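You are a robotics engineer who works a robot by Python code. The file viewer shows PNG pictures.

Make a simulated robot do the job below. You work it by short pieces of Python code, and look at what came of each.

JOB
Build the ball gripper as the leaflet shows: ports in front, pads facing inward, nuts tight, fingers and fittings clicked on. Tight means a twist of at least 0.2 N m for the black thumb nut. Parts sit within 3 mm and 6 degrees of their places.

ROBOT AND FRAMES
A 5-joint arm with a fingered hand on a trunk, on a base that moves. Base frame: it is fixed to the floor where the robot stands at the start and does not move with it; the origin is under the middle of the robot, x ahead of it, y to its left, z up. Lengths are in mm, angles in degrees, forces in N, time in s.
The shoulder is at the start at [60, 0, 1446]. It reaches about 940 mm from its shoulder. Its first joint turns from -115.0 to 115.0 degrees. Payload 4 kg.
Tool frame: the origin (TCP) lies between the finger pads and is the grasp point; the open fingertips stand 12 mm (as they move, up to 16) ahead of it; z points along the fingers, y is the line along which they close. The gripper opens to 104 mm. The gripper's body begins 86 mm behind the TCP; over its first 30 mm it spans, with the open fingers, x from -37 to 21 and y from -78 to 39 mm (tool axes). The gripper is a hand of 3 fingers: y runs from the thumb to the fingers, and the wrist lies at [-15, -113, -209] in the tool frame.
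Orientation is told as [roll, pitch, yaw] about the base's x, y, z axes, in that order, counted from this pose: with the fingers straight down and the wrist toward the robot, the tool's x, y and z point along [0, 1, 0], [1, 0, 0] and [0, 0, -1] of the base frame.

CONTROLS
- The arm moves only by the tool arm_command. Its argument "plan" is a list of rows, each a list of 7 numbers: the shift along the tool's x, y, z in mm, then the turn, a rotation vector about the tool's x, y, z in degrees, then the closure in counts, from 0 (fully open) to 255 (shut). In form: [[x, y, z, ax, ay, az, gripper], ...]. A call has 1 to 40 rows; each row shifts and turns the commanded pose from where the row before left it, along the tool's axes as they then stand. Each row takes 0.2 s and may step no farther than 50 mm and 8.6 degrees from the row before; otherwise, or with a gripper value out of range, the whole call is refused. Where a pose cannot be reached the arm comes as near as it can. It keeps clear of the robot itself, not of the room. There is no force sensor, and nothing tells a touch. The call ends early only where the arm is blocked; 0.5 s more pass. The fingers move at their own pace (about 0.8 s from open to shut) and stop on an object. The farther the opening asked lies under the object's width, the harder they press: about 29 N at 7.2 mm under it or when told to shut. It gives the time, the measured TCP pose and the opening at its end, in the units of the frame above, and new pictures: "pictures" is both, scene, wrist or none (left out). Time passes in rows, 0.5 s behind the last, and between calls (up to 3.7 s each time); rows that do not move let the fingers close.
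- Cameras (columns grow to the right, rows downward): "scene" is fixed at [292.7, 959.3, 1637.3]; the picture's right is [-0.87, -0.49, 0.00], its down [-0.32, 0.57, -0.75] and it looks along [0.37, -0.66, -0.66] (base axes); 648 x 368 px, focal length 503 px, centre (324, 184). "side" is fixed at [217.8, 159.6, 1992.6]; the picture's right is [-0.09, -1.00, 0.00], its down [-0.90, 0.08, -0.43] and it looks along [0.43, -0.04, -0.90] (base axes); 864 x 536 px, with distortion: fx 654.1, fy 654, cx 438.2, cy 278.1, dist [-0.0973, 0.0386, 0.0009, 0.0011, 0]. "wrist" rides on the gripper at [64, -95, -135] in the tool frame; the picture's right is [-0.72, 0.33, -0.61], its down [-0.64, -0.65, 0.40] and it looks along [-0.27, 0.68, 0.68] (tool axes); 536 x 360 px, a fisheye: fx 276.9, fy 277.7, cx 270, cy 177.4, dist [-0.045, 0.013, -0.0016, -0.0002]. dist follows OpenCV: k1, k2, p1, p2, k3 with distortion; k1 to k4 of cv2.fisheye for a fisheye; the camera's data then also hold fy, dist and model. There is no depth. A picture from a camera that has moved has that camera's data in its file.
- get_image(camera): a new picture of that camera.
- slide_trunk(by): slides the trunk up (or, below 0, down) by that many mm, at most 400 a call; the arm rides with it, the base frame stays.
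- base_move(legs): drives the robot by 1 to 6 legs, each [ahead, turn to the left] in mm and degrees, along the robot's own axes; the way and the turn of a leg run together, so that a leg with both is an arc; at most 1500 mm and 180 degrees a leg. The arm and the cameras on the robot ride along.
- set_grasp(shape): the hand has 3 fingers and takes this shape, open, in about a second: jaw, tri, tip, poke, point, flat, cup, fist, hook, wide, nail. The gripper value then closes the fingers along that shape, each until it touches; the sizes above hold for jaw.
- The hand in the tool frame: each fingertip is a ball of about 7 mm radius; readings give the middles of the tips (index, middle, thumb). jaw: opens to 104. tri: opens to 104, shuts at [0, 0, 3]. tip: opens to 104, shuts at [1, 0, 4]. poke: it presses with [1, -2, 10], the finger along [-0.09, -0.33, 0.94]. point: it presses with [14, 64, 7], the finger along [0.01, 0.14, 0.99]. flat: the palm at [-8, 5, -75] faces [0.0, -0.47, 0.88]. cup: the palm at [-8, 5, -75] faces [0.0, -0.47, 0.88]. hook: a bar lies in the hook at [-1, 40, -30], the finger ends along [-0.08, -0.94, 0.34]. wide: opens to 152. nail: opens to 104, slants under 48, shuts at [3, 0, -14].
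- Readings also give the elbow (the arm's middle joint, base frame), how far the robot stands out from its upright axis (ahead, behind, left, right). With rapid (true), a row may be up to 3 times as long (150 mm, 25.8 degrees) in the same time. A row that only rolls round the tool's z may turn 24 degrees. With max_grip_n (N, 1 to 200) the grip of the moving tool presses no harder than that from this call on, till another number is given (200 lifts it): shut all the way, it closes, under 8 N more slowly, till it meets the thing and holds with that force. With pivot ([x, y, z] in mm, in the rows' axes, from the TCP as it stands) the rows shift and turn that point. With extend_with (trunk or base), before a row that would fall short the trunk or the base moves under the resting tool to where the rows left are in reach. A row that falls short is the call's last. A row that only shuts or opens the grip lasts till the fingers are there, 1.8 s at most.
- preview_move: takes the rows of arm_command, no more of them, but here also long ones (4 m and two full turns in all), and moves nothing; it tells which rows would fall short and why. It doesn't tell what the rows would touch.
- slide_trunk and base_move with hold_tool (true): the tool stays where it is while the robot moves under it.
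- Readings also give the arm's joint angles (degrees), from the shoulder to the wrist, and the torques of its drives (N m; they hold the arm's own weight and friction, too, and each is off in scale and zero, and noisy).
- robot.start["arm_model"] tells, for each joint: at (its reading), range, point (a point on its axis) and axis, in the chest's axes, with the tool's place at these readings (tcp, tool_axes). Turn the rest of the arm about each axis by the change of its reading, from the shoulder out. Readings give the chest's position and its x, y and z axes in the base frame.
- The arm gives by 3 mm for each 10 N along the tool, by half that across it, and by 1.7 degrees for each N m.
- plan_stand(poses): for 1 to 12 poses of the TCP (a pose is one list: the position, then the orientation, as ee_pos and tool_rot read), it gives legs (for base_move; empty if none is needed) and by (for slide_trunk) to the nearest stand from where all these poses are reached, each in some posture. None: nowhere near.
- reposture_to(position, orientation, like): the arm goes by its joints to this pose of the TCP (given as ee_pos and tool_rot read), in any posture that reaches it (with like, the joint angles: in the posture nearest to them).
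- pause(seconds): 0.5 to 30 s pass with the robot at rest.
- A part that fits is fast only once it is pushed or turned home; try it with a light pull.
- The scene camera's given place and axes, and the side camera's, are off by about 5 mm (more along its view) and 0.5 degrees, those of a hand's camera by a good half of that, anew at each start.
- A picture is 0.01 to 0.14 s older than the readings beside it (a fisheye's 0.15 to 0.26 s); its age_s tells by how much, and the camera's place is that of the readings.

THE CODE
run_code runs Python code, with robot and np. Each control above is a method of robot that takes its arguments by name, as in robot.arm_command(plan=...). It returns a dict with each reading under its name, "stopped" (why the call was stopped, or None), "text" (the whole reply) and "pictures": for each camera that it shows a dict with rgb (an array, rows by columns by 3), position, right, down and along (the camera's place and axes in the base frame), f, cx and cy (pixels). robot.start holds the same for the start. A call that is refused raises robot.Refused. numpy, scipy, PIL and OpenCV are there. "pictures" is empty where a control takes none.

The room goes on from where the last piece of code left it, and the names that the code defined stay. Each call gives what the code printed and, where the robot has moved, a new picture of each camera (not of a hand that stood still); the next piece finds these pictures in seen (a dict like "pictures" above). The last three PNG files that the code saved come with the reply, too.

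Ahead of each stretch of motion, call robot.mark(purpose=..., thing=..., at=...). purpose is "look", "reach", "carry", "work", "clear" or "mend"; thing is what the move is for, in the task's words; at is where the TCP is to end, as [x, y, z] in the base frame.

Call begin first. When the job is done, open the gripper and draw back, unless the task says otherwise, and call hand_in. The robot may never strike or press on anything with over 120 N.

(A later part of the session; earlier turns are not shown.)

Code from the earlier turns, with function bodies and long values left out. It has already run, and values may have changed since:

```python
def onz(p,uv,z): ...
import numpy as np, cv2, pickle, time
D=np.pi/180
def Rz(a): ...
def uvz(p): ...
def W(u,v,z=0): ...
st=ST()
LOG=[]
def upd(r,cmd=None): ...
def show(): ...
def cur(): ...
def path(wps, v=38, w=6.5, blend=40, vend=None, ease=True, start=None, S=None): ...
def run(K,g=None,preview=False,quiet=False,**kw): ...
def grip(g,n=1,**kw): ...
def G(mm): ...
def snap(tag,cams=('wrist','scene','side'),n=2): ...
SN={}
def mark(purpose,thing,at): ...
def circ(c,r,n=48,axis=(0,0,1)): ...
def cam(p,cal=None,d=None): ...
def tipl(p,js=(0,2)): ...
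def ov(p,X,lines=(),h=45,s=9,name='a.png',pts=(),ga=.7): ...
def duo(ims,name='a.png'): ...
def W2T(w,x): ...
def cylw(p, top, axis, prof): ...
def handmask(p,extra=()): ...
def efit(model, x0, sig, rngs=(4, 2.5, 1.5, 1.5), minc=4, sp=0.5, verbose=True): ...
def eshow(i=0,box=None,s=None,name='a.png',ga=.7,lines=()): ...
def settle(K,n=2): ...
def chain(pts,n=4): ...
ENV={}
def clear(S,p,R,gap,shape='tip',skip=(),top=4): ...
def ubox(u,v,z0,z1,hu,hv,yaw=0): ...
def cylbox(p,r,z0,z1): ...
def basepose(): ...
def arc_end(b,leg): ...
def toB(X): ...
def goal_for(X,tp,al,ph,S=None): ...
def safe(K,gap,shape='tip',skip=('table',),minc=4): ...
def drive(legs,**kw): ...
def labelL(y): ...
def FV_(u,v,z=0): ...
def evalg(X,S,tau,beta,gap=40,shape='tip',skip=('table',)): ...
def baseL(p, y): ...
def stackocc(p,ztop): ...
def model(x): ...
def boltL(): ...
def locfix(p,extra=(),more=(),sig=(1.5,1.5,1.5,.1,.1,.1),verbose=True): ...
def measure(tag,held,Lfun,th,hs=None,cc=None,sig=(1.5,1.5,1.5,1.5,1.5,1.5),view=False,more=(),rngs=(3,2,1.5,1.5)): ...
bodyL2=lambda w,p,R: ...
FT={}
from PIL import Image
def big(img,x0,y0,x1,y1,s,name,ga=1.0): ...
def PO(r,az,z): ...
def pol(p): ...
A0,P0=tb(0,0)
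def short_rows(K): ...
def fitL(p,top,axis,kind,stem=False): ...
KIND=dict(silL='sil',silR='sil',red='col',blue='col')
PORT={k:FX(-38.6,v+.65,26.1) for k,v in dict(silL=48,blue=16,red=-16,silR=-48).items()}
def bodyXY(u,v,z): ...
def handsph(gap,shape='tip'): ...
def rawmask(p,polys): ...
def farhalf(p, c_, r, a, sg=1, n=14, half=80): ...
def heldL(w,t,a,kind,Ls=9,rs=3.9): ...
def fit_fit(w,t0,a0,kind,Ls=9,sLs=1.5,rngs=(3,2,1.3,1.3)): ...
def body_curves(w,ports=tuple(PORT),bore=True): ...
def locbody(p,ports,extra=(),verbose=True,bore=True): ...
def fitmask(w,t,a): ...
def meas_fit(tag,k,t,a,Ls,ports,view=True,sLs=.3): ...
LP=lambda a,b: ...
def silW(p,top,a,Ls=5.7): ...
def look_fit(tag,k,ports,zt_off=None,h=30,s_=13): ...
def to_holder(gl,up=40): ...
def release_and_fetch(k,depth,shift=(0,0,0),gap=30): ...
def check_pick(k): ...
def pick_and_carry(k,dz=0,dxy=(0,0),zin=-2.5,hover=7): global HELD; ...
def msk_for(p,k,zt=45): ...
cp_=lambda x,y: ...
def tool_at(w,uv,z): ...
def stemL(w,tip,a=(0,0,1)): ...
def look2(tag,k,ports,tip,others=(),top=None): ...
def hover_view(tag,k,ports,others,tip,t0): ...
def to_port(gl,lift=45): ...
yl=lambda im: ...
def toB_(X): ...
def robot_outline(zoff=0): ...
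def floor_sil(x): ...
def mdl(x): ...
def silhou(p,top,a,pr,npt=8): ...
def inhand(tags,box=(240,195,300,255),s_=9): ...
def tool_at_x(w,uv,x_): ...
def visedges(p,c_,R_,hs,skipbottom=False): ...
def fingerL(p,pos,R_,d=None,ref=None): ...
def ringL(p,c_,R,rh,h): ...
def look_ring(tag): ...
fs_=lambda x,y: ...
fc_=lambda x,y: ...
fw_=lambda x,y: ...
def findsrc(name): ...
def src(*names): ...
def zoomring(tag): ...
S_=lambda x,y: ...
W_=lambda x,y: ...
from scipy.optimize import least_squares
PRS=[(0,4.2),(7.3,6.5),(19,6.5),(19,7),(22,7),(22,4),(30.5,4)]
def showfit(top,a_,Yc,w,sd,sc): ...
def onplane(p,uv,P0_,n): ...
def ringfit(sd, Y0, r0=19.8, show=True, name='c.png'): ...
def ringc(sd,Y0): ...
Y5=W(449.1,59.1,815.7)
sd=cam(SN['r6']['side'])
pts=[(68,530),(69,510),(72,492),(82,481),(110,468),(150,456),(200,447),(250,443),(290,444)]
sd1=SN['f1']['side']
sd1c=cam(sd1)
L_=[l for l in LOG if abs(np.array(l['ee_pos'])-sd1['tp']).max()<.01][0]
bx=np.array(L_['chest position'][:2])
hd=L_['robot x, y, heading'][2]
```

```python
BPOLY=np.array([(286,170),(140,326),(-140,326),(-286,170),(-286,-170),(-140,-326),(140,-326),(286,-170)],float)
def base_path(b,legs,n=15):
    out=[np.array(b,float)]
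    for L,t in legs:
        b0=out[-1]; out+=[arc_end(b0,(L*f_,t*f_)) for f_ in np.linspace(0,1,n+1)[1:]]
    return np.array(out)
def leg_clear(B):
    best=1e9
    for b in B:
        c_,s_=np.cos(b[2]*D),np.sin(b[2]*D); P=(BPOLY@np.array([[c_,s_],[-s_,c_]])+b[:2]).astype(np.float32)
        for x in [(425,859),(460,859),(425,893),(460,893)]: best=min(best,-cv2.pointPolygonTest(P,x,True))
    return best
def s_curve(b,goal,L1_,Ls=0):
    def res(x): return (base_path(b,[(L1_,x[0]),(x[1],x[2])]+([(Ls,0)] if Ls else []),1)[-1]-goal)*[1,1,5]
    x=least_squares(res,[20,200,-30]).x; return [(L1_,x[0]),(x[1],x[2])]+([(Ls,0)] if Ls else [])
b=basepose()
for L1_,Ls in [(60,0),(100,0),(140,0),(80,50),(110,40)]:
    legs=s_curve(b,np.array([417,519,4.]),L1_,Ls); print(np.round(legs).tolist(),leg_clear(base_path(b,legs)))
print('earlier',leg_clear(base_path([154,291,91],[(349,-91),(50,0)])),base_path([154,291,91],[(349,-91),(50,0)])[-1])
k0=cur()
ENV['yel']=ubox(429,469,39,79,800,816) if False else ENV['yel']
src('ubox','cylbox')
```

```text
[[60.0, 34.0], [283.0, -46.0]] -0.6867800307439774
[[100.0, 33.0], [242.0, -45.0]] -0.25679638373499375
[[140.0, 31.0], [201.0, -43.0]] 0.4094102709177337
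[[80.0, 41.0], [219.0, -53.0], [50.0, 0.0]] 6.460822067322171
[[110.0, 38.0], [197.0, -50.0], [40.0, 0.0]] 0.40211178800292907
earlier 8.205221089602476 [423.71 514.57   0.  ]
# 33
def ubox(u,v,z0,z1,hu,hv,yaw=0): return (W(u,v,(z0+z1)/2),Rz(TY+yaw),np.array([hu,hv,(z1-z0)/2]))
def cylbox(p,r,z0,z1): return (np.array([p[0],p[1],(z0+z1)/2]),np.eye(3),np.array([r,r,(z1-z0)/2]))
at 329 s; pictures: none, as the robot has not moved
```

```python
print({k:(uvz(v[0]).round(),v[2].round()) for k,v in ENV.items()})
SPR=W(983,217,808)
for Suv in [(477,511),(477,525),(490,520)]:
  for Sz in (1441,1400,1350,1300):
    S=W(Suv[0],Suv[1],Sz); res=[]
    for tau in (-15,0,15):
      for beta in (-10,0,5,10,15,20):
        o,I=evalg(SPR,S,tau,beta,gap=45)
        if I is not None and I['d']<690: res.append((o[0][0],tau,beta,o[0][1:],o[1],round(I['d'])))
    print(Suv,Sz,sorted(res)[::-1][:2])
```

```text
{'leaflet': (array([745., 195., 933.]), array([211., 152.,   4.])), 'table': (array([712., 220., 780.]), array([317., 700.,  20.])), 'wall': (array([1095.,  220., 1250.]), array([  50., 2000., 1250.])), 'studL': (array([553., 291., 881.]), array([ 3.,  3., 48.])), 'studR': (array([553., 151., 881.]), array([ 3.,  3., 48.])), 'nut1': (array([728., 509., 808.]), array([13., 13.,  7.])), 'sl2': (array([652., 525., 820.]), array([18., 18., 20.])), 'f1': (array([578., 374., 838.]), array([18., 18., 37.])), 'f2': (array([457., 351., 838.]), array([16., 12., 38.])), 'sl1': (array([728., 854., 820.]), array([20., 20., 20.])), 'pist': (array([600., 804., 826.]), array([15., 15., 26.])), 'stack': (array([552., 222., 840.]), array([25., 82., 40.])), 'ledge': (array([514., 222., 847.]), array([13., 60., 13.])), 'silRp': (array([514., 174., 871.]), array([ 6.,  6., 11.])), 'redp': (array([514., 206.,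 870.]), array([ 6.,  6., 10.])), 'bluep': (array([514., 238., 870.]), array([ 6.,  6., 10.])), 'baseplate': (array([545., 221., 806.]), array([ 62., 122.,   6.])), 'yel': (array([447.,  57., 808.]), array([19., 19.,  8.])), 'ball': (array([435., -77., 809.]), array([10., 10.,  9.]))}
(477, 511) 1441 [(17.9, 15, 20, ('leaflet', 'fore'), (32.0, 'wall', 'cam'), 653), (13.3, 0, 5, ('wall', 'index'), (13.6, 'leaflet', 'fore'), 639)]
(477, 511) 1400 [(19.3, 15, 20, ('leaflet', 'fore'), (32.0, 'wall', 'cam'), 628), (13.3, 0, 5, ('wall', 'index'), (14.7, 'leaflet', 'fore'), 614)]
(477, 511) 1350 [(19.9, 15, 20, ('leaflet', 'fore'), (32.0, 'wall', 'cam'), 601), (13.3, 0, 5, ('wall', 'index'), (15.1, 'leaflet', 'fore'), 585)]
(477, 511) 1300 [(19.4, 15, 20, ('leaflet', 'fore'), (32.0, 'wall', 'cam'), 576), (13.3, 0, 5, ('wall', 'index'), (14.6, 'leaflet', 'fore'), 559)]
(477, 525) 1441 [(16.7, 15, 20, ('leaflet', 'fore'), (31.0, 'wall', 'cam'), 658), (13.5, 0, 5, ('leaflet', 'fore'), (13.7, 'wall', 'index'), 645)]
(477, 525) 1400 [(19.0, 15, 20, ('leaflet', 'fore'), (31.0, 'wall', 'cam'), 634), (13.7, 0, 5, ('wall', 'index'), (15.0, 'leaflet', 'fore'), 619)]
(477, 525) 1350 [(19.6, 15, 20, ('leaflet', 'fore'), (31.0, 'wall', 'cam'), 607), (13.7, 0, 5, ('wall', 'index'), (15.4, 'leaflet', 'fore'), 591)]
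(477, 525) 1300 [(19.2, 15, 20, ('leaflet', 'fore'), (31.0, 'wall', 'cam'), 583), (13.7, 0, 5, ('wall', 'index'), (15.0, 'leaflet', 'fore'), 566)]
(490, 520) 1441 [(19.8, 15, 20, ('leaflet', 'fore'), (30.7, 'wall', 'cam'), 648), (13.9, 0, 5, ('wall', 'index'), (16.0, 'leaflet', 'fore'), 634)]
(490, 520) 1400 [(21.1, 15, 20, ('leaflet', 'fore'), (30.7, 'wall', 'cam'), 623), (13.9, 0, 5, ('wall', 'index'), (17.1, 'leaflet', 'fore'), 608)]
(490, 520) 1350 [(21.5, 15, 20, ('leaflet', 'fore'), (30.7, 'wall', 'cam'), 595), (13.9, 15, 15, ('leaflet', 'fore'), (37.4, 'wall', 'index'), 586)]
(490, 520) 1300 [(21.0, 15, 20, ('leaflet', 'fore'), (30.7, 'wall', 'cam'), 571), (13.9, 0, 5, ('wall', 'index'), (16.8, 'leaflet', 'fore'), 554)]
at 329 s; pictures: none, as the robot has not moved
```

```python
ENV['yel']=cylbox(Y5,20,800,816); ENV['silY']=cylbox(Y5,6.5,816,838)
k0=cur()
wps=[(st.cp+FV_(-3,1.5,26),k0[3],k0[4]),(st.cp+FV_(-12,0,60),k0[3]-6,k0[4]-8),(PO(468,-64,940),55,45),(PO(462,-79,975),A0,P0)]
K=path(wps,v=40,w=7.8,blend=[12,30,60]); 
ok=safe(K[2:],22,'nail',skip=('yel','silY'),minc=4); b_,t=short_rows(K); print(t,len(K)); print([uvz(k[:3]).round(1).tolist() for k in K[:5]])
if ok and not b_:
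    mark('clear','left silencer',K[-1,:3]); r=run(K)
    r=robot.set_grasp(shape='tip'); upd(r); st.g=0; show()
```

```text
clear [(76.5, 'table', 'middle', 0), (84.2, 'baseplate', 'thumb', 0), (96.8, 'stack', 'thumb', 0), (97.4, 'ball', 'middle', 2)] reach 552 n 13 OK (array([  73.,   67.,   88., -104.,   -0.]), array([ 97., 115., 116., -40.,  78.]))
every row is in reach 15
[[461.2, 52.2, 849.5], [455.1, 51.8, 877.5], [446.4, 44.0, 894.8], [435.7, 28.9, 903.5], [424.5, 12.9, 911.6]]
t 332.0 stop=None p [ 240.4 -143.   974.6] uvz [269.09 -76.38 974.6 ] err(uvz) [ 0.69 -0.53 -0.4 ] erot [-0.28 -0.15  0.18] gap 21.1
   al,ph,psi,off [ 37.3   -0.09 -95.79   0.19] S [ 180.2   377.45 1441.6 ] head 1.3 q [ 96.8  67.  115.8 -40.    0.1] tq [  0.11 -16.24  -1.78  -0.59   0.01] tips [[3.8, 18.5, -13.3], [-9.9, -3.8, -47.1], [2.7, -18.3, -14.6]]
t 332.9 stop=None p [ 240.2 -142.8  974.4] uvz [268.84 -76.24 974.4 ] err(uvz) [ 0.44 -0.39 -0.6 ] erot [-0.28 -0.15  0.08] gap 94.7
   al,ph,psi,off [ 37.3   -0.01 -95.79   0.14] S [ 180.2   377.45 1441.6 ] head 1.3 q [ 96.8  67.1 115.8 -40.    0.2] tq [ -0.58 -16.27  -1.66  -0.58   0.06] tips [[0.3, 54.3, 4.7], [-9.9, -3.8, -47.1], [0.5, -58.7, 1.4]]
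at 333 s; pictures: scene, wrist, side
```

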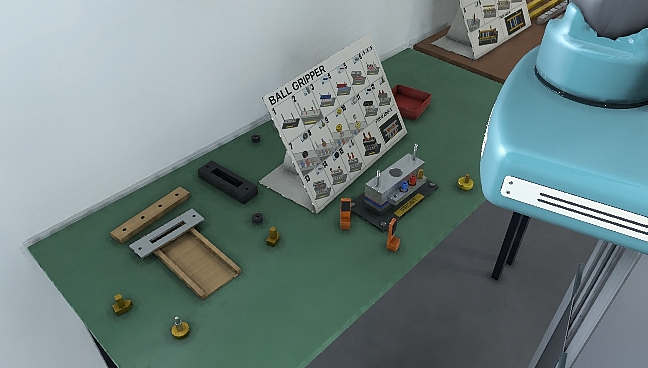

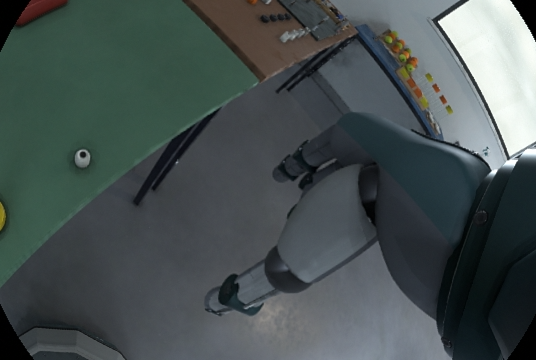

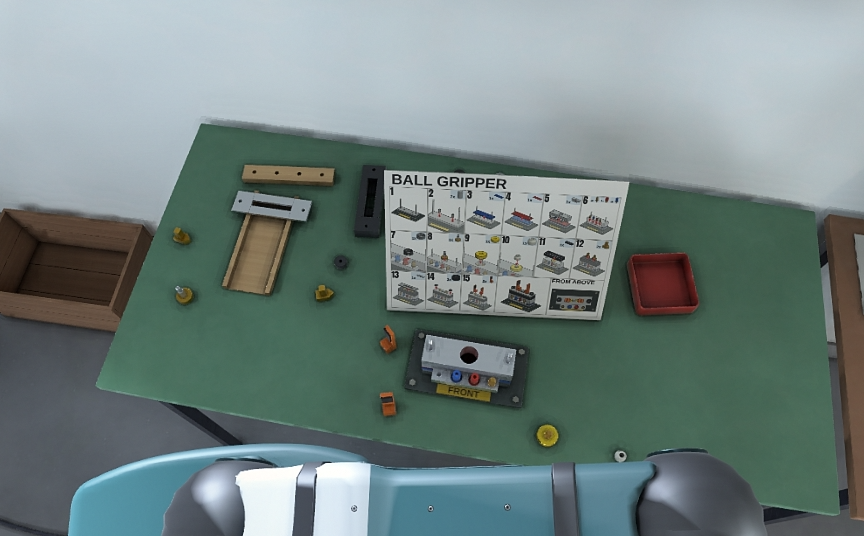

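```python
s=snap('r7',n=8); sd=cam(s['side']); sc=cam(s['scene'])
Y6=ringc(sd,Y5)
tp_=Y6+[0,0,22]
duo([ov(sd,Y6+[0,0,8],[circ(Y6,19.9),circ(tp_,4.2),circ(Y6+[0,0,15],6.5)],h=15,s=16,name=None,ga=.8),ov(sc,Y6+[0,0,4],[circ(Y6,19.9)]+cylw(sc,tp_,[0,0,-1],PRS[:5]),h=15,s=16,name=None,ga=.7),ov(sd,Y6+[0,0,8],[],h=15,s=16,name=None,ga=1.2)])
def drive_clear(legs,gap=100,shape='tip',skip=('table',)):
    b=basepose(); B=base_path(b,legs,10); best=[]
    c0=np.r_[st.chest[:2],0]
    for x in B:
        Rr=Rz(x[2]-b[2]); c1=W(x[0],x[1],0); f_=lambda P:c1+Rr@(P-c0)
        o,_=clear(f_(st.S),f_(st.cp),Rr@st.cR,gap,shape,skip,1); best+=o
    return sorted(best)[:2],round(leg_clear(B),1),B[-1]
legs=s_curve(basepose(),np.array([424,510,1.5]),80,30); print(np.round(legs).tolist()); dc=drive_clear(legs); print(dc)
if dc[0][0][0]>25 and dc[1]>8:
    mark('mend','left silencer',Y6+[0,0,159]); r=drive(legs)
```

```text
ring 90 [447.98  58.92] 0.52
[[80.0, 36.0], [239.0, -51.0], [30.0, 0.0]]
([(47.1, 'studR', 'thumb'), (47.2, 'studR', 'thumb')], 10.2, array([424. , 510. ,   1.5]))
t 338.1 stop=None p [451.7 -70.8 973.5] uvz [454.72  47.73 973.5 ] err(uvz) [ 0.93 -0.75 -0.84] erot [-0.1   0.21  0.04] gap 101.1
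   al,ph,psi,off [  37.3    -0.07 -110.51   -0.07] S [ 485.02  507.7  1441.09] head -13.6 q [ 96.8  67.2 115.7 -40.1   0.2] tq [  0.78 -16.22  -1.81  -0.65  -0.01] tips [[0.6, 58.8, 2.0], [-9.9, -3.8, -47.1], [-0.3, -58.9, 1.1]]
base [425.02 506.62   1.32] cmd off [  37.18   -0.14 -110.78    0.22]
at 338 s; pictures: scene, wrist, side, a.png
```

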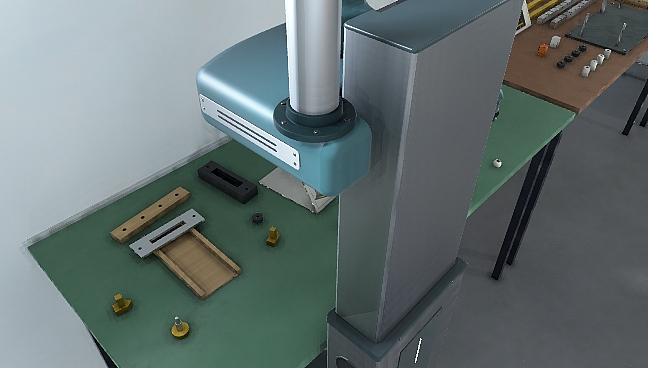

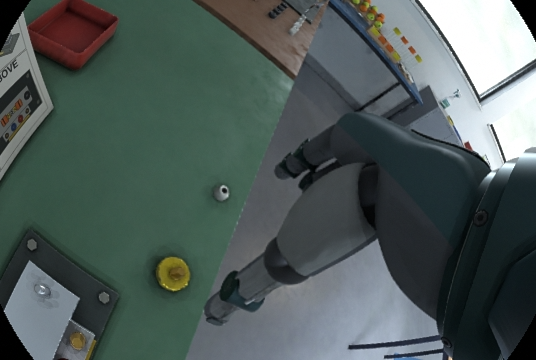

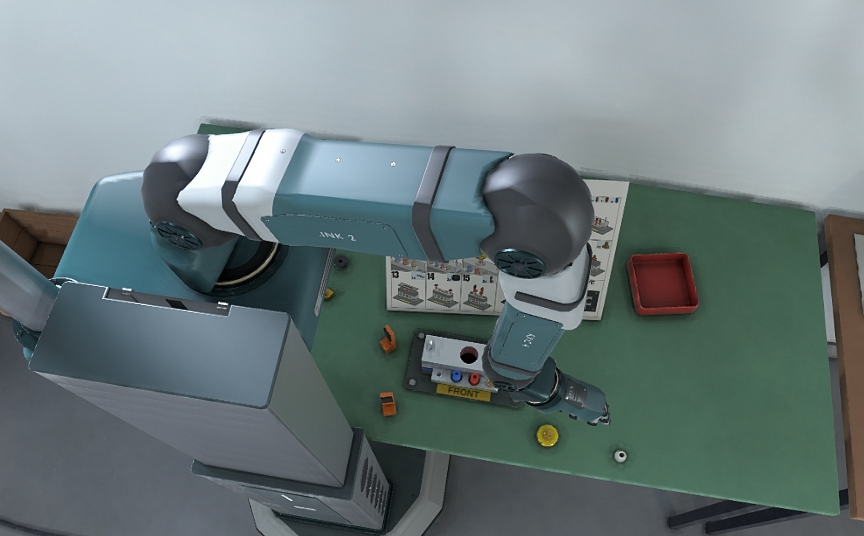

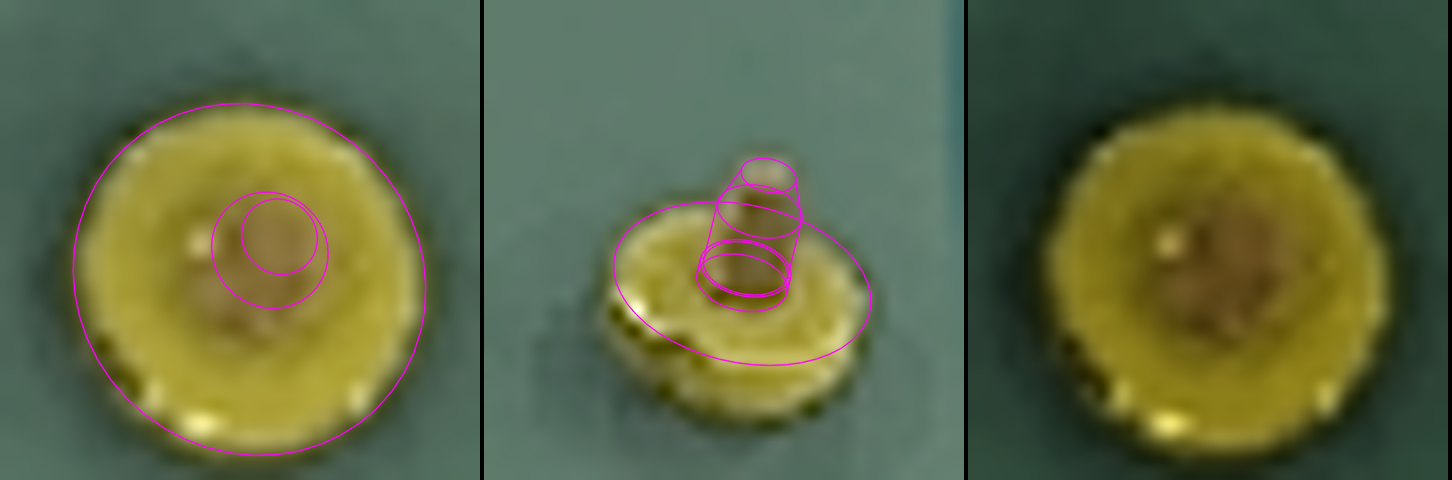

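```python
s=snap('r8',n=4); w8=cam(s['wrist'])
ENV['yel']=cylbox(Y6,20,800,816); ENV['silY']=cylbox(Y6,6.5,816,838)
FT['silL']=Y6+[0,0,22]
gl=goal_for(FT['silL'],[0.7,1.0,-5],A0,P0)-FV_(-.3,1.2,0)
K=settle(path([(gl+[0,0,16],A0,P0)],v=45))
ok=safe(K,32,skip=('table','silY')); b_,t=short_rows(K); print(t,len(K))
if ok and not b_:
    mark('mend','left silencer',gl); r=run(K,g=np.minimum(1,np.arange(1,len(K)+1)/4)*G(32))
    s=snap('r9',n=5); w=cam(s['wrist']); sd=cam(s['side'])
    X=FT['silL']
    L=lambda c_:[circ(Y6,19.5),circ(Y6-[0,0,8],19.5)]+cylw(c_,X,[0,0,-1],PRS[:5])+tipl(w)
    duo([ov(w,X-[0,0,10],L(w),h=50,s=8,name=None),ov(sd,X,L(sd),h=33,s=12,name=None)])
```

```text
clear [(19.7, 'yel', 'index', 4), (39.9, 'baseplate', 'thumb', 4), (48.3, 'studR', 'cam', 4), (67.8, 'stack', 'thumb', 4)] reach 510 n 7 OK (array([ 97.,  70.,  98., -44.,  -0.]), array([ 98.,  88., 114., -41.,  -0.]))
every row is in reach 7
t 340.3 stop=None p [449.3 -56.8 848.3] uvz [448.8   60.64 848.3 ] err(uvz) [ 1.1   1.85 -0.4 ] erot [-0.01 -0.1   0.08] gap 29.5
   al,ph,psi,off [  37.      0.22 -111.29   -0.04] S [ 483.68  507.6  1441.91] head -13.6 q [ 97.6  88.4  98.6 -44.    0.3] tq [ -0.78 -16.43  -1.58  -0.54   0.08] tips [[1.6, 22.2, 4.5], [-8.9, -3.5, -48.5], [0.3, -22.6, 3.3]]
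at 340 s; pictures: scene, wrist, side, a.png
```

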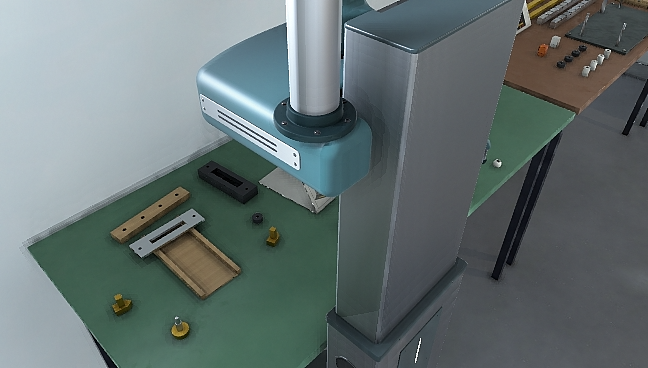

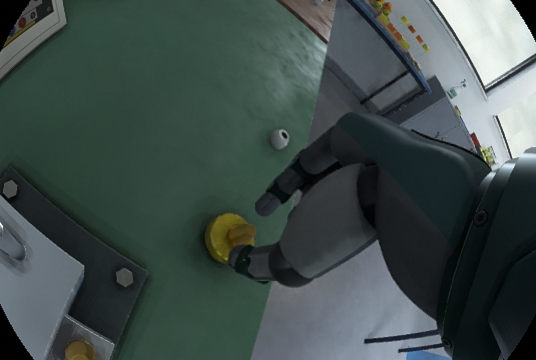

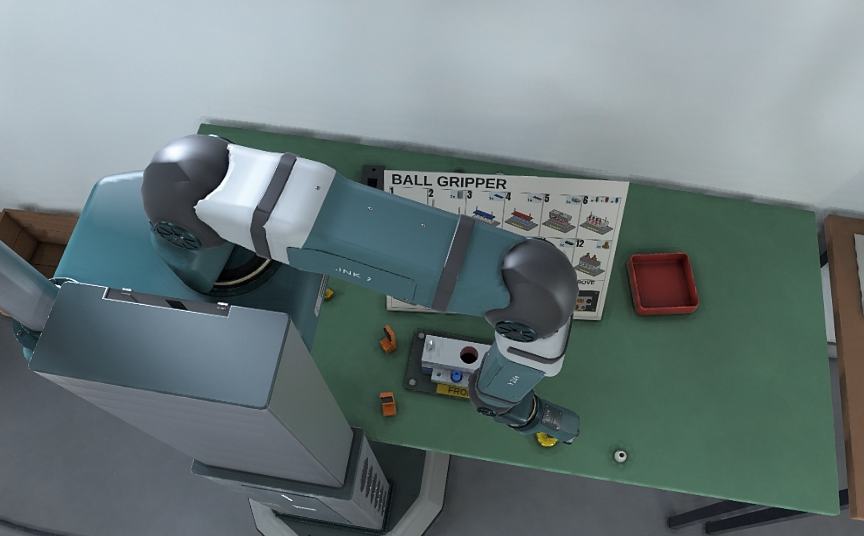

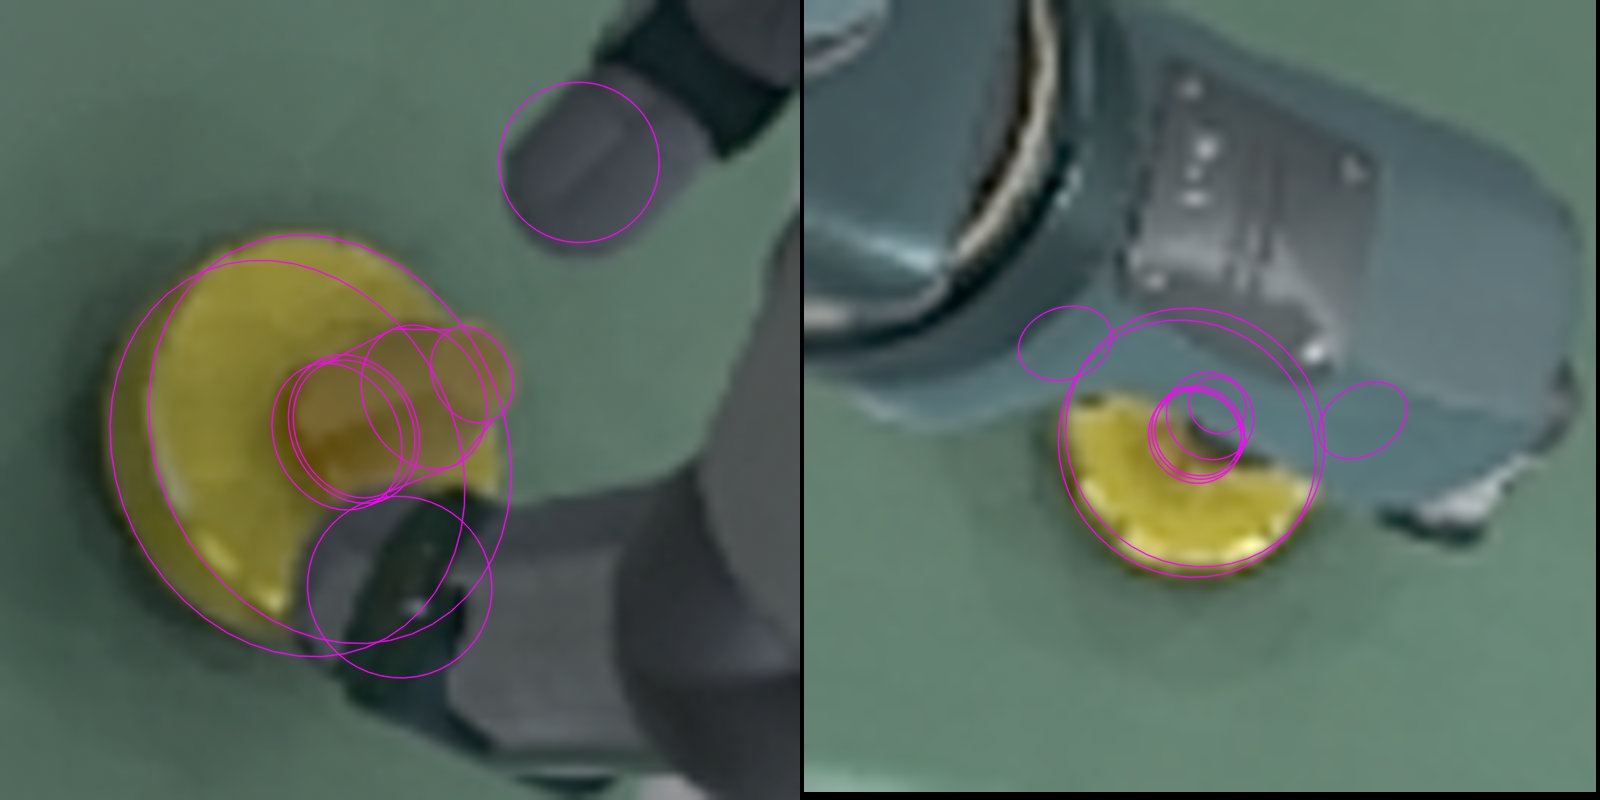

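```python
p=SN['r9']['wrist']
w=locbody(p,('silL',),[msk_for(p,'silR',25),msk_for(p,'red',25)],bore=False); eshow(1,box=(0,150,170,360),s=4,name='b.png')
print('true-read',uvz(w['tp']-st.p),'true-cmd',uvz(w['tp']-st.cp))
m=handmask(w)
def silfit(w,top0,m,sig=(2,2,.1)):
    x=efit(lambda x:[(w,[circ(top0+x,4.2,24)]+silhou(w,top0+x,np.array([0,0,-1.]),PRS[:3]),m)],np.zeros(3),sig,rngs=(2.5,1.5,1.2),minc=2.5); return top0+x
T1=silfit(w,FT['silL'],m); print(uvz(T1),'in tool',W2T(w,T1)); eshow(0,name='a.png')
x=efit(lambda x:[(w,[circ(Y6+x[:3],x[3],60),farhalf(w,Y6+x[:3]-[0,0,x[4]],x[3],np.array([0,0,-1.]),1,20,60)],m)],[0,0,0,19.5,8],[2,2,.1,1,2],rngs=(2.5,1.5,1.2),minc=2.5); print(uvz(Y6+x[:3]))
```

```text
efit [ 0.48  1.9   1.04 -0.22  0.1   0.01] sd [0.08 0.15 0.34 0.06 0.07 0.06] n 75 med|e| 0.27
true-read [-0.02  1.96  1.04] true-cmd [1.08 3.8  0.64]
efit [-0.43  0.46 -0.  ] sd [0.14 0.12 0.1 ] n 34 med|e| 0.22
[447.45  59.25 837.7 ] in tool [-0.96  3.43 11.65]
efit [ 0.37  0.95 -0.   19.21  8.97] sd [0.17 0.14 0.1  0.14 0.35] n 49 med|e| 0.17
[448.1   59.93 815.7 ]
at 340 s; pictures: b.png, a.png
```

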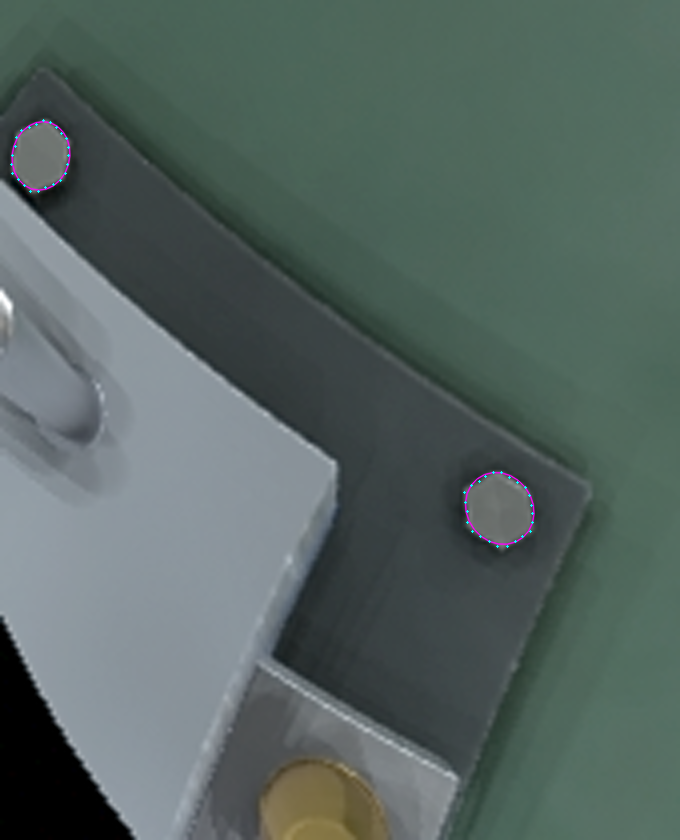

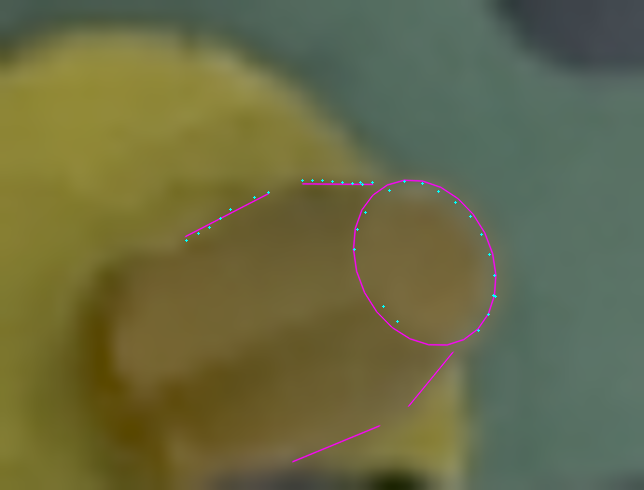

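```python
d_=st.cR@np.array([-1.3,2.0,16.4])
K=settle(np.array([np.r_[st.cp+d_*[.8,.8,.45],A0,P0],np.r_[st.cp+d_*[1,1,.85],A0,P0],np.r_[st.cp+d_,A0,P0]]),2)
mark('mend','left silencer',K[-1,:3]); r=run(K,g=[G(32),G(28),G(25),G(25),G(25)])
s=snap('r10',('wrist',),n=5); p=s['wrist']
w=locbody(p,('silL',),[msk_for(p,'silR',25),msk_for(p,'red',25)],bore=False)
print('true-read',uvz(w['tp']-st.p),'true-cmd',uvz(w['tp']-st.cp)); m=handmask(w)
T2=silfit(w,T1,m); print(uvz(T2),'in tool',W2T(w,T2))
ov(w,T2-[0,0,10],[circ(Y6+x[:3],19.3)]+cylw(w,T2,[0,0,-1],PRS[:5])+tipl(w),h=45,s=10)
```

```text
t 341.8 stop=None p [447.1 -60.8 829.3] uvz [447.7   56.21 829.3 ] err(uvz) [ 1.52 -0.75 -3.  ] erot [-0.    0.   -0.02] gap 25.4
   al,ph,psi,off [  37.      0.22 -111.32   -0.17] S [ 483.8   507.53 1441.9 ] head -13.6 q [ 97.7  91.3  94.6 -42.9   0.2] tq [ -0.58 -16.52  -1.25  -0.65   0.06] tips [[1.3, 17.9, 3.8], [-8.9, -3.5, -48.5], [0.0, -19.4, 2.2]]
efit [-0.19  1.86  2.29 -0.2  -0.04  0.06] sd [0.09 0.15 0.37 0.07 0.07 0.08] n 51 med|e| 0.22
true-read [-0.66  1.74  2.29] true-cmd [ 0.86  0.99 -0.71]
efit [-0.32 -0.72 -0.01] sd [0.17 0.16 0.1 ] n 21 med|e| 0.33
[447.32  58.47 837.69] in tool [ 0.23 -0.53 -6.11]
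at 342 s; pictures: scene, wrist, side, a.png
```

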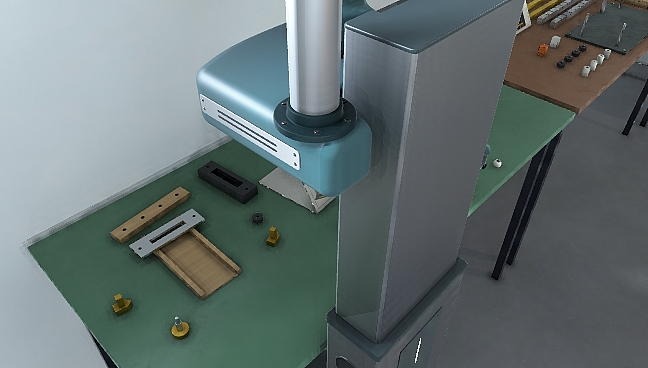

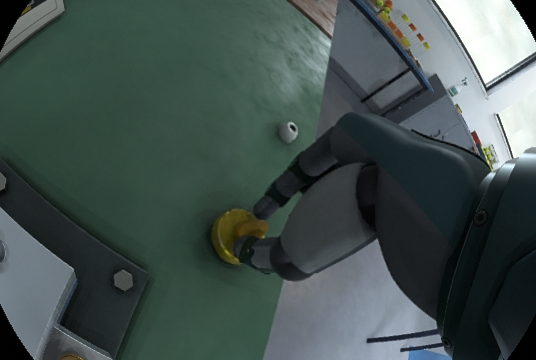

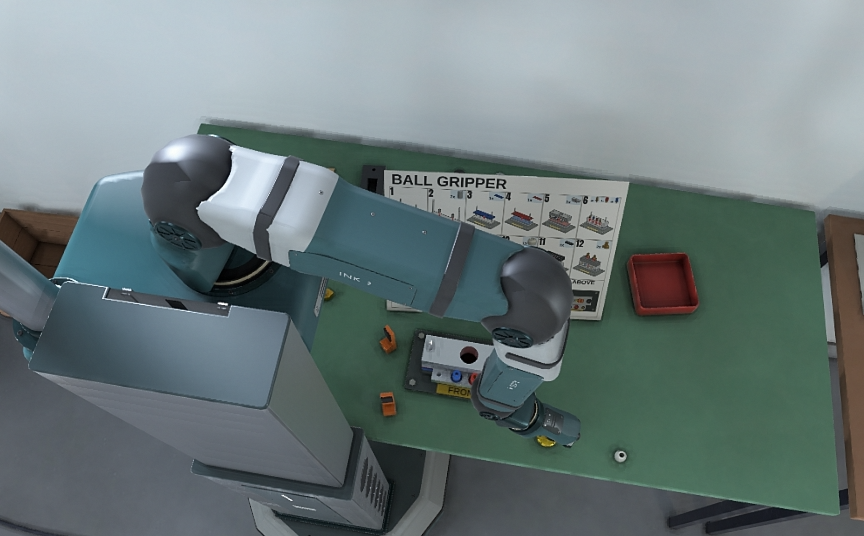

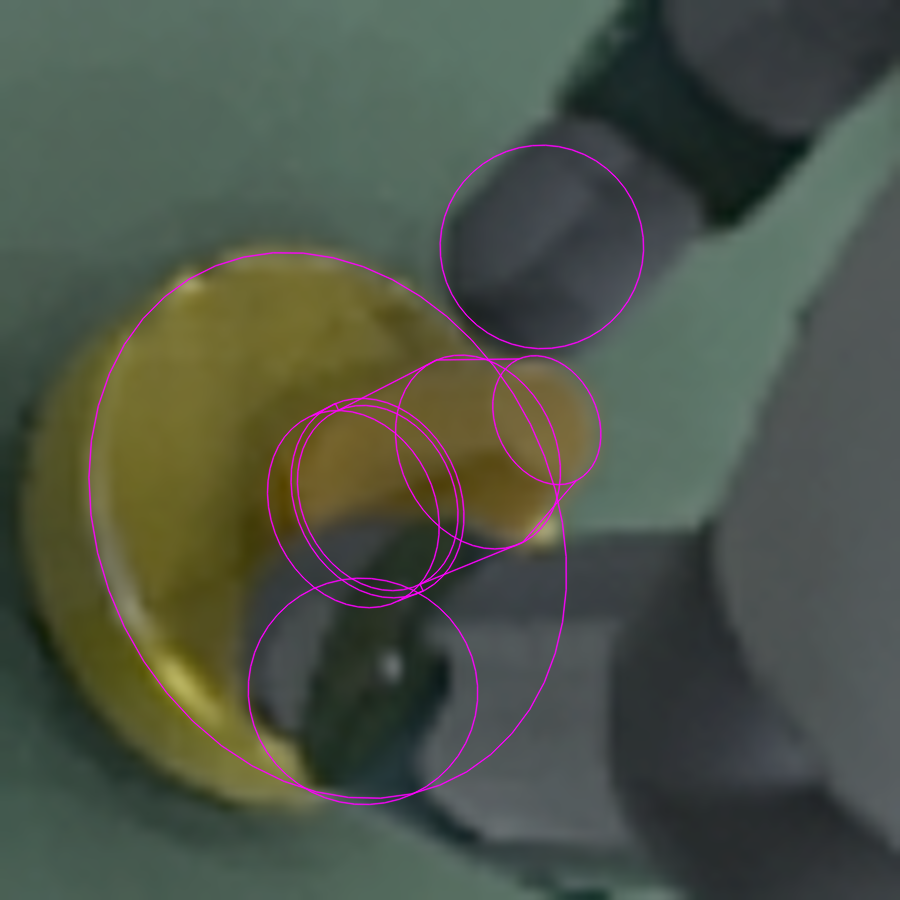

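```python
mark('mend','left silencer',st.cp)
r=grip(255,max_grip_n=8)
s=snap('r11',('wrist',),n=5); p=s['wrist']
w=locbody(p,('silL',),[msk_for(p,'silR',25),msk_for(p,'red',25)],bore=False)
print('true-read',uvz(w['tp']-st.p),'true-cmd',uvz(w['tp']-st.cp)); m=handmask(w)
T3=silfit(w,T2,m); print(uvz(T3),'in tool',W2T(w,T3))
duo([ov(w,T3-[0,0,8],[circ(Y6+x[:3],19.3)]+cylw(w,T3,[0,0,-1],PRS[:5])+tipl(w),h=35,s=11,name=None),ov(w,T3-[0,0,8],[],h=35,s=11,name=None)])
inh=[t_ for t_ in ['qred','qblue','qsilL','r11']]; 
a=[cv2.resize((np.clip(SN[t_]['wrist']['rgb'][195:260,232:292]/150,0,1)**.7*255).astype(np.uint8),None,fx=7,fy=7,interpolation=cv2.INTER_CUBIC) for t_ in ['f2','f4','qsilL','r11']]; duo(a,'b.png')
```

```text
t 343.3 stop=None p [447.1 -60.9 829.3] uvz [447.73  56.11 829.3 ] err(uvz) [ 1.55 -0.85 -3.  ] erot [-0.    0.   -0.02] gap 9.7
   al,ph,psi,off [  37.      0.23 -111.31   -0.17] S [ 483.78  507.62 1441.9 ] head -13.6 q [ 97.7  91.3  94.6 -42.9   0.2] tq [ -0.37 -16.29  -1.22  -0.65   0.04] tips [[1.8, 10.9, 3.8], [-9.3, -4.6, -52.7], [-0.3, -11.6, 2.8]]
efit [-0.23  1.89  2.3  -0.2  -0.04  0.07] sd [0.09 0.16 0.39 0.07 0.07 0.08] n 51 med|e| 0.25
true-read [-0.71  1.77  2.3 ] true-cmd [ 0.84  0.93 -0.7 ]
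efit [0. 0. 0.] sd [2.  2.  0.1] n 0 med|e| nan
[447.32  58.47 837.69] in tool [ 0.24 -0.6  -6.09]
at 343 s; pictures: scene, wrist, side, a.png, b.png
```

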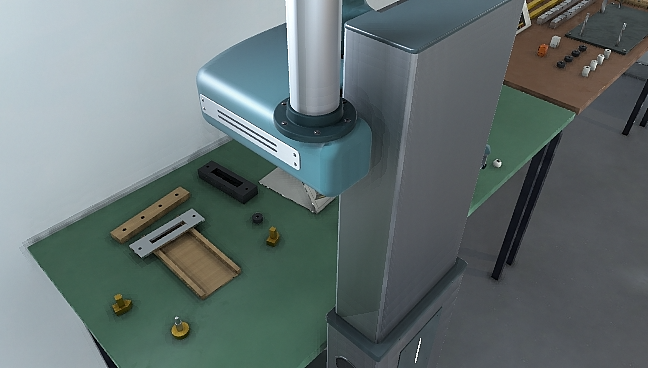

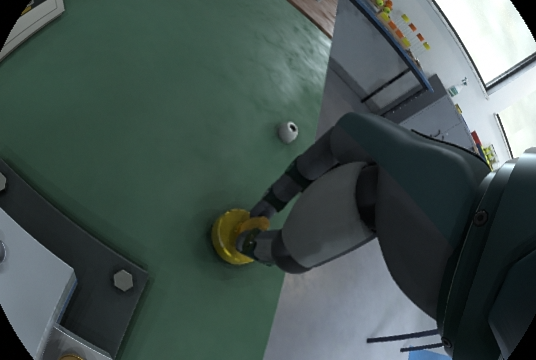

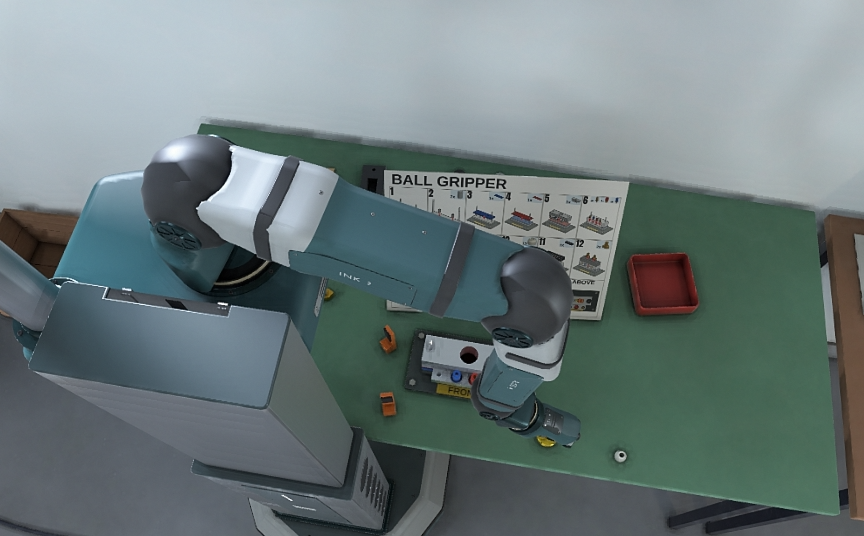

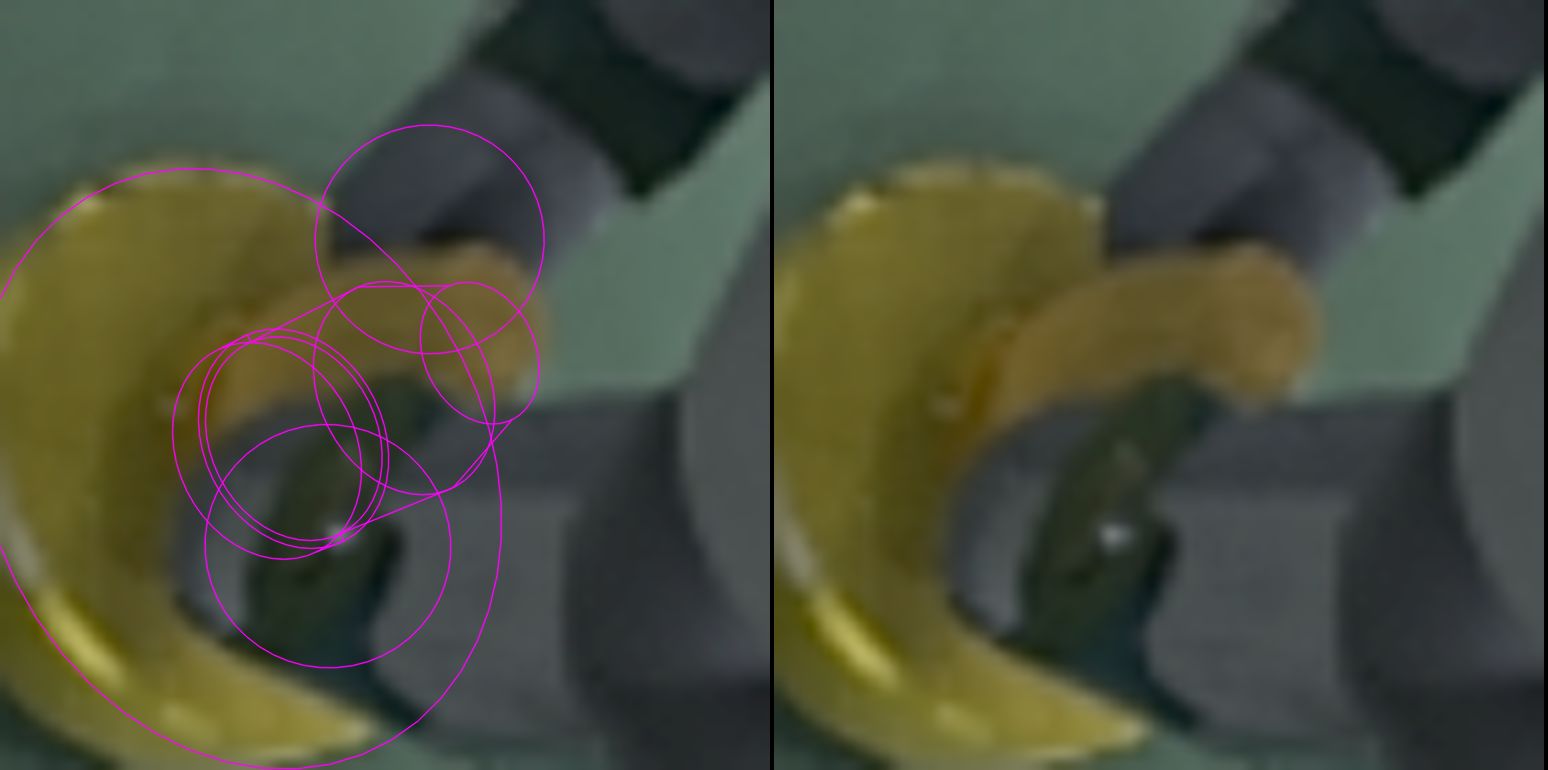

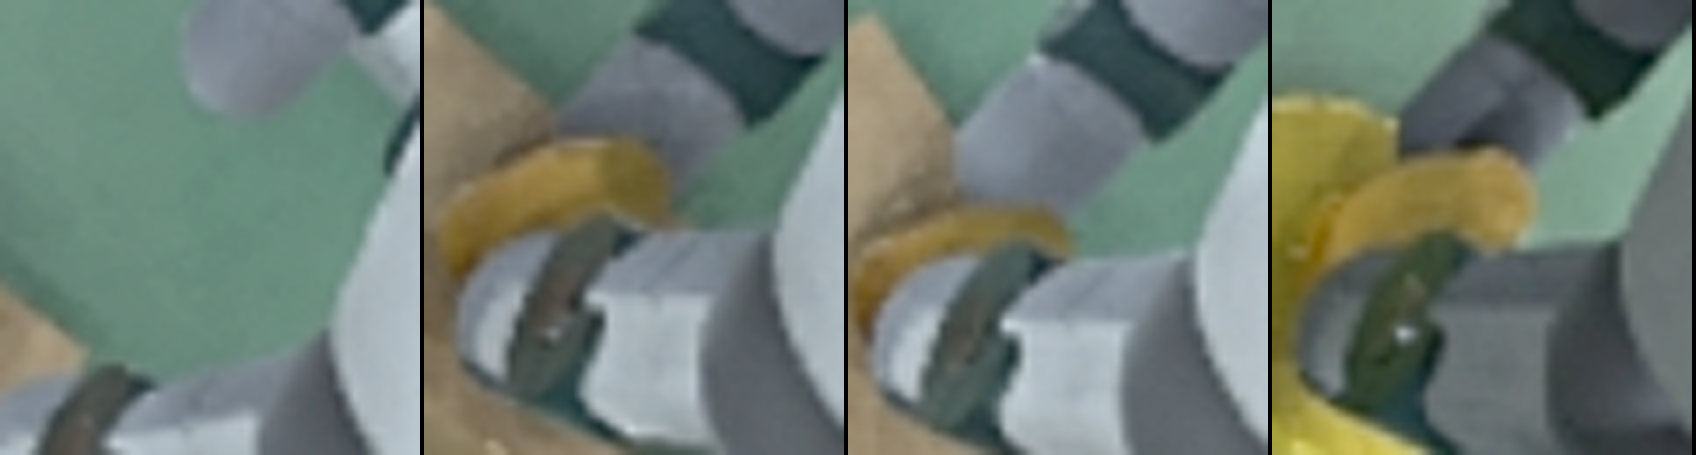

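```python
ENV.pop('silY',None)
zin=-6.1
HELD=chain([(0.5,1,zin+4,7),(0.5,1,zin+19,7),(0.5,1,zin+27,4.2)])
gl=goal_for(PORT['silL']+[0,0,6],[0.5,1.0,zin+30.5],A0,P0)-FV_(-.3,2.0,0.8)
wps=[(st.cp+[0,0,40],A0,P0),(W(478,130,915),A0,P0),(gl+W(-10,-8,28),A0,P0),(gl+[0,0,12],A0,P0),(gl,A0,P0)]
K=settle(path(wps,v=34,w=7,blend=[22,50,14,6]))
ok=safe(K[2:],14,minc=2); b_,t=short_rows(K); print(t,[uvz(k[:3]).round().tolist() for k in K])
if ok and not b_:
    mark('carry','left silencer',gl-[0,0,14]); r=run(K)
    KIND['silL']='sil'
    w=hover_view('r12','silL',('silL',),['blue','red','silR'],np.array([0.5,1.0,zin+30.5]),np.array([0.5,1.0,zin]))
```

```text
clear [(2.9, 'bluep', 'index', 8), (4.5, 'ledge', 'held', 8), (4.8, 'stack', 'index', 8), (17.8, 'redp', 'held', 4)] reach 460 n 11 OK (array([ 88.,  80., 110., -79.,  -0.]), array([ 97.,  93., 133., -48.,  -0.]))
every row is in reach [[446.0, 57.0, 846.0], [449.0, 64.0, 873.0], [459.0, 87.0, 890.0], [470.0, 113.0, 903.0], [479.0, 142.0, 912.0], [486.0, 172.0, 916.0], [492.0, 202.0, 916.0], [498.0, 233.0, 917.0], [505.0, 260.0, 914.0], [513.0, 268.0, 899.0], [513.0, 269.0, 890.0], [513.0, 269.0, 890.0], [513.0, 269.0, 890.0]]
t 346.1 stop=None p [564.4 127.9 889.4] uvz [512.54 268.73 889.4 ] err(uvz) [-0.79  0.04 -0.18] erot [-0.21  0.09  0.16] gap 10.0
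   al,ph,psi,off [  37.2    -0.53 -101.89    0.27] S [ 483.97  507.68 1441.89] head -13.6 q [ 87.8  93.2 129.1 -79.5  -0.2] tq [ -0.5  -12.46   3.38  -0.57   0.09] tips [[1.8, 10.9, 3.8], [-8.3, -2.1, -57.5], [-0.3, -11.6, 2.8]]
efit [-0.4   3.05 -0.59 -0.33 -0.21  0.03] sd [0.06 0.09 0.14 0.05 0.06 0.04] n 227 med|e| 0.20
hand rel port [-2.22  1.85 28.83] true-cmd [-1.97  2.88 -0.77] tip rel port [-1.58  0.68  4.44]
at 346 s; pictures: scene, wrist, side, a.png
```

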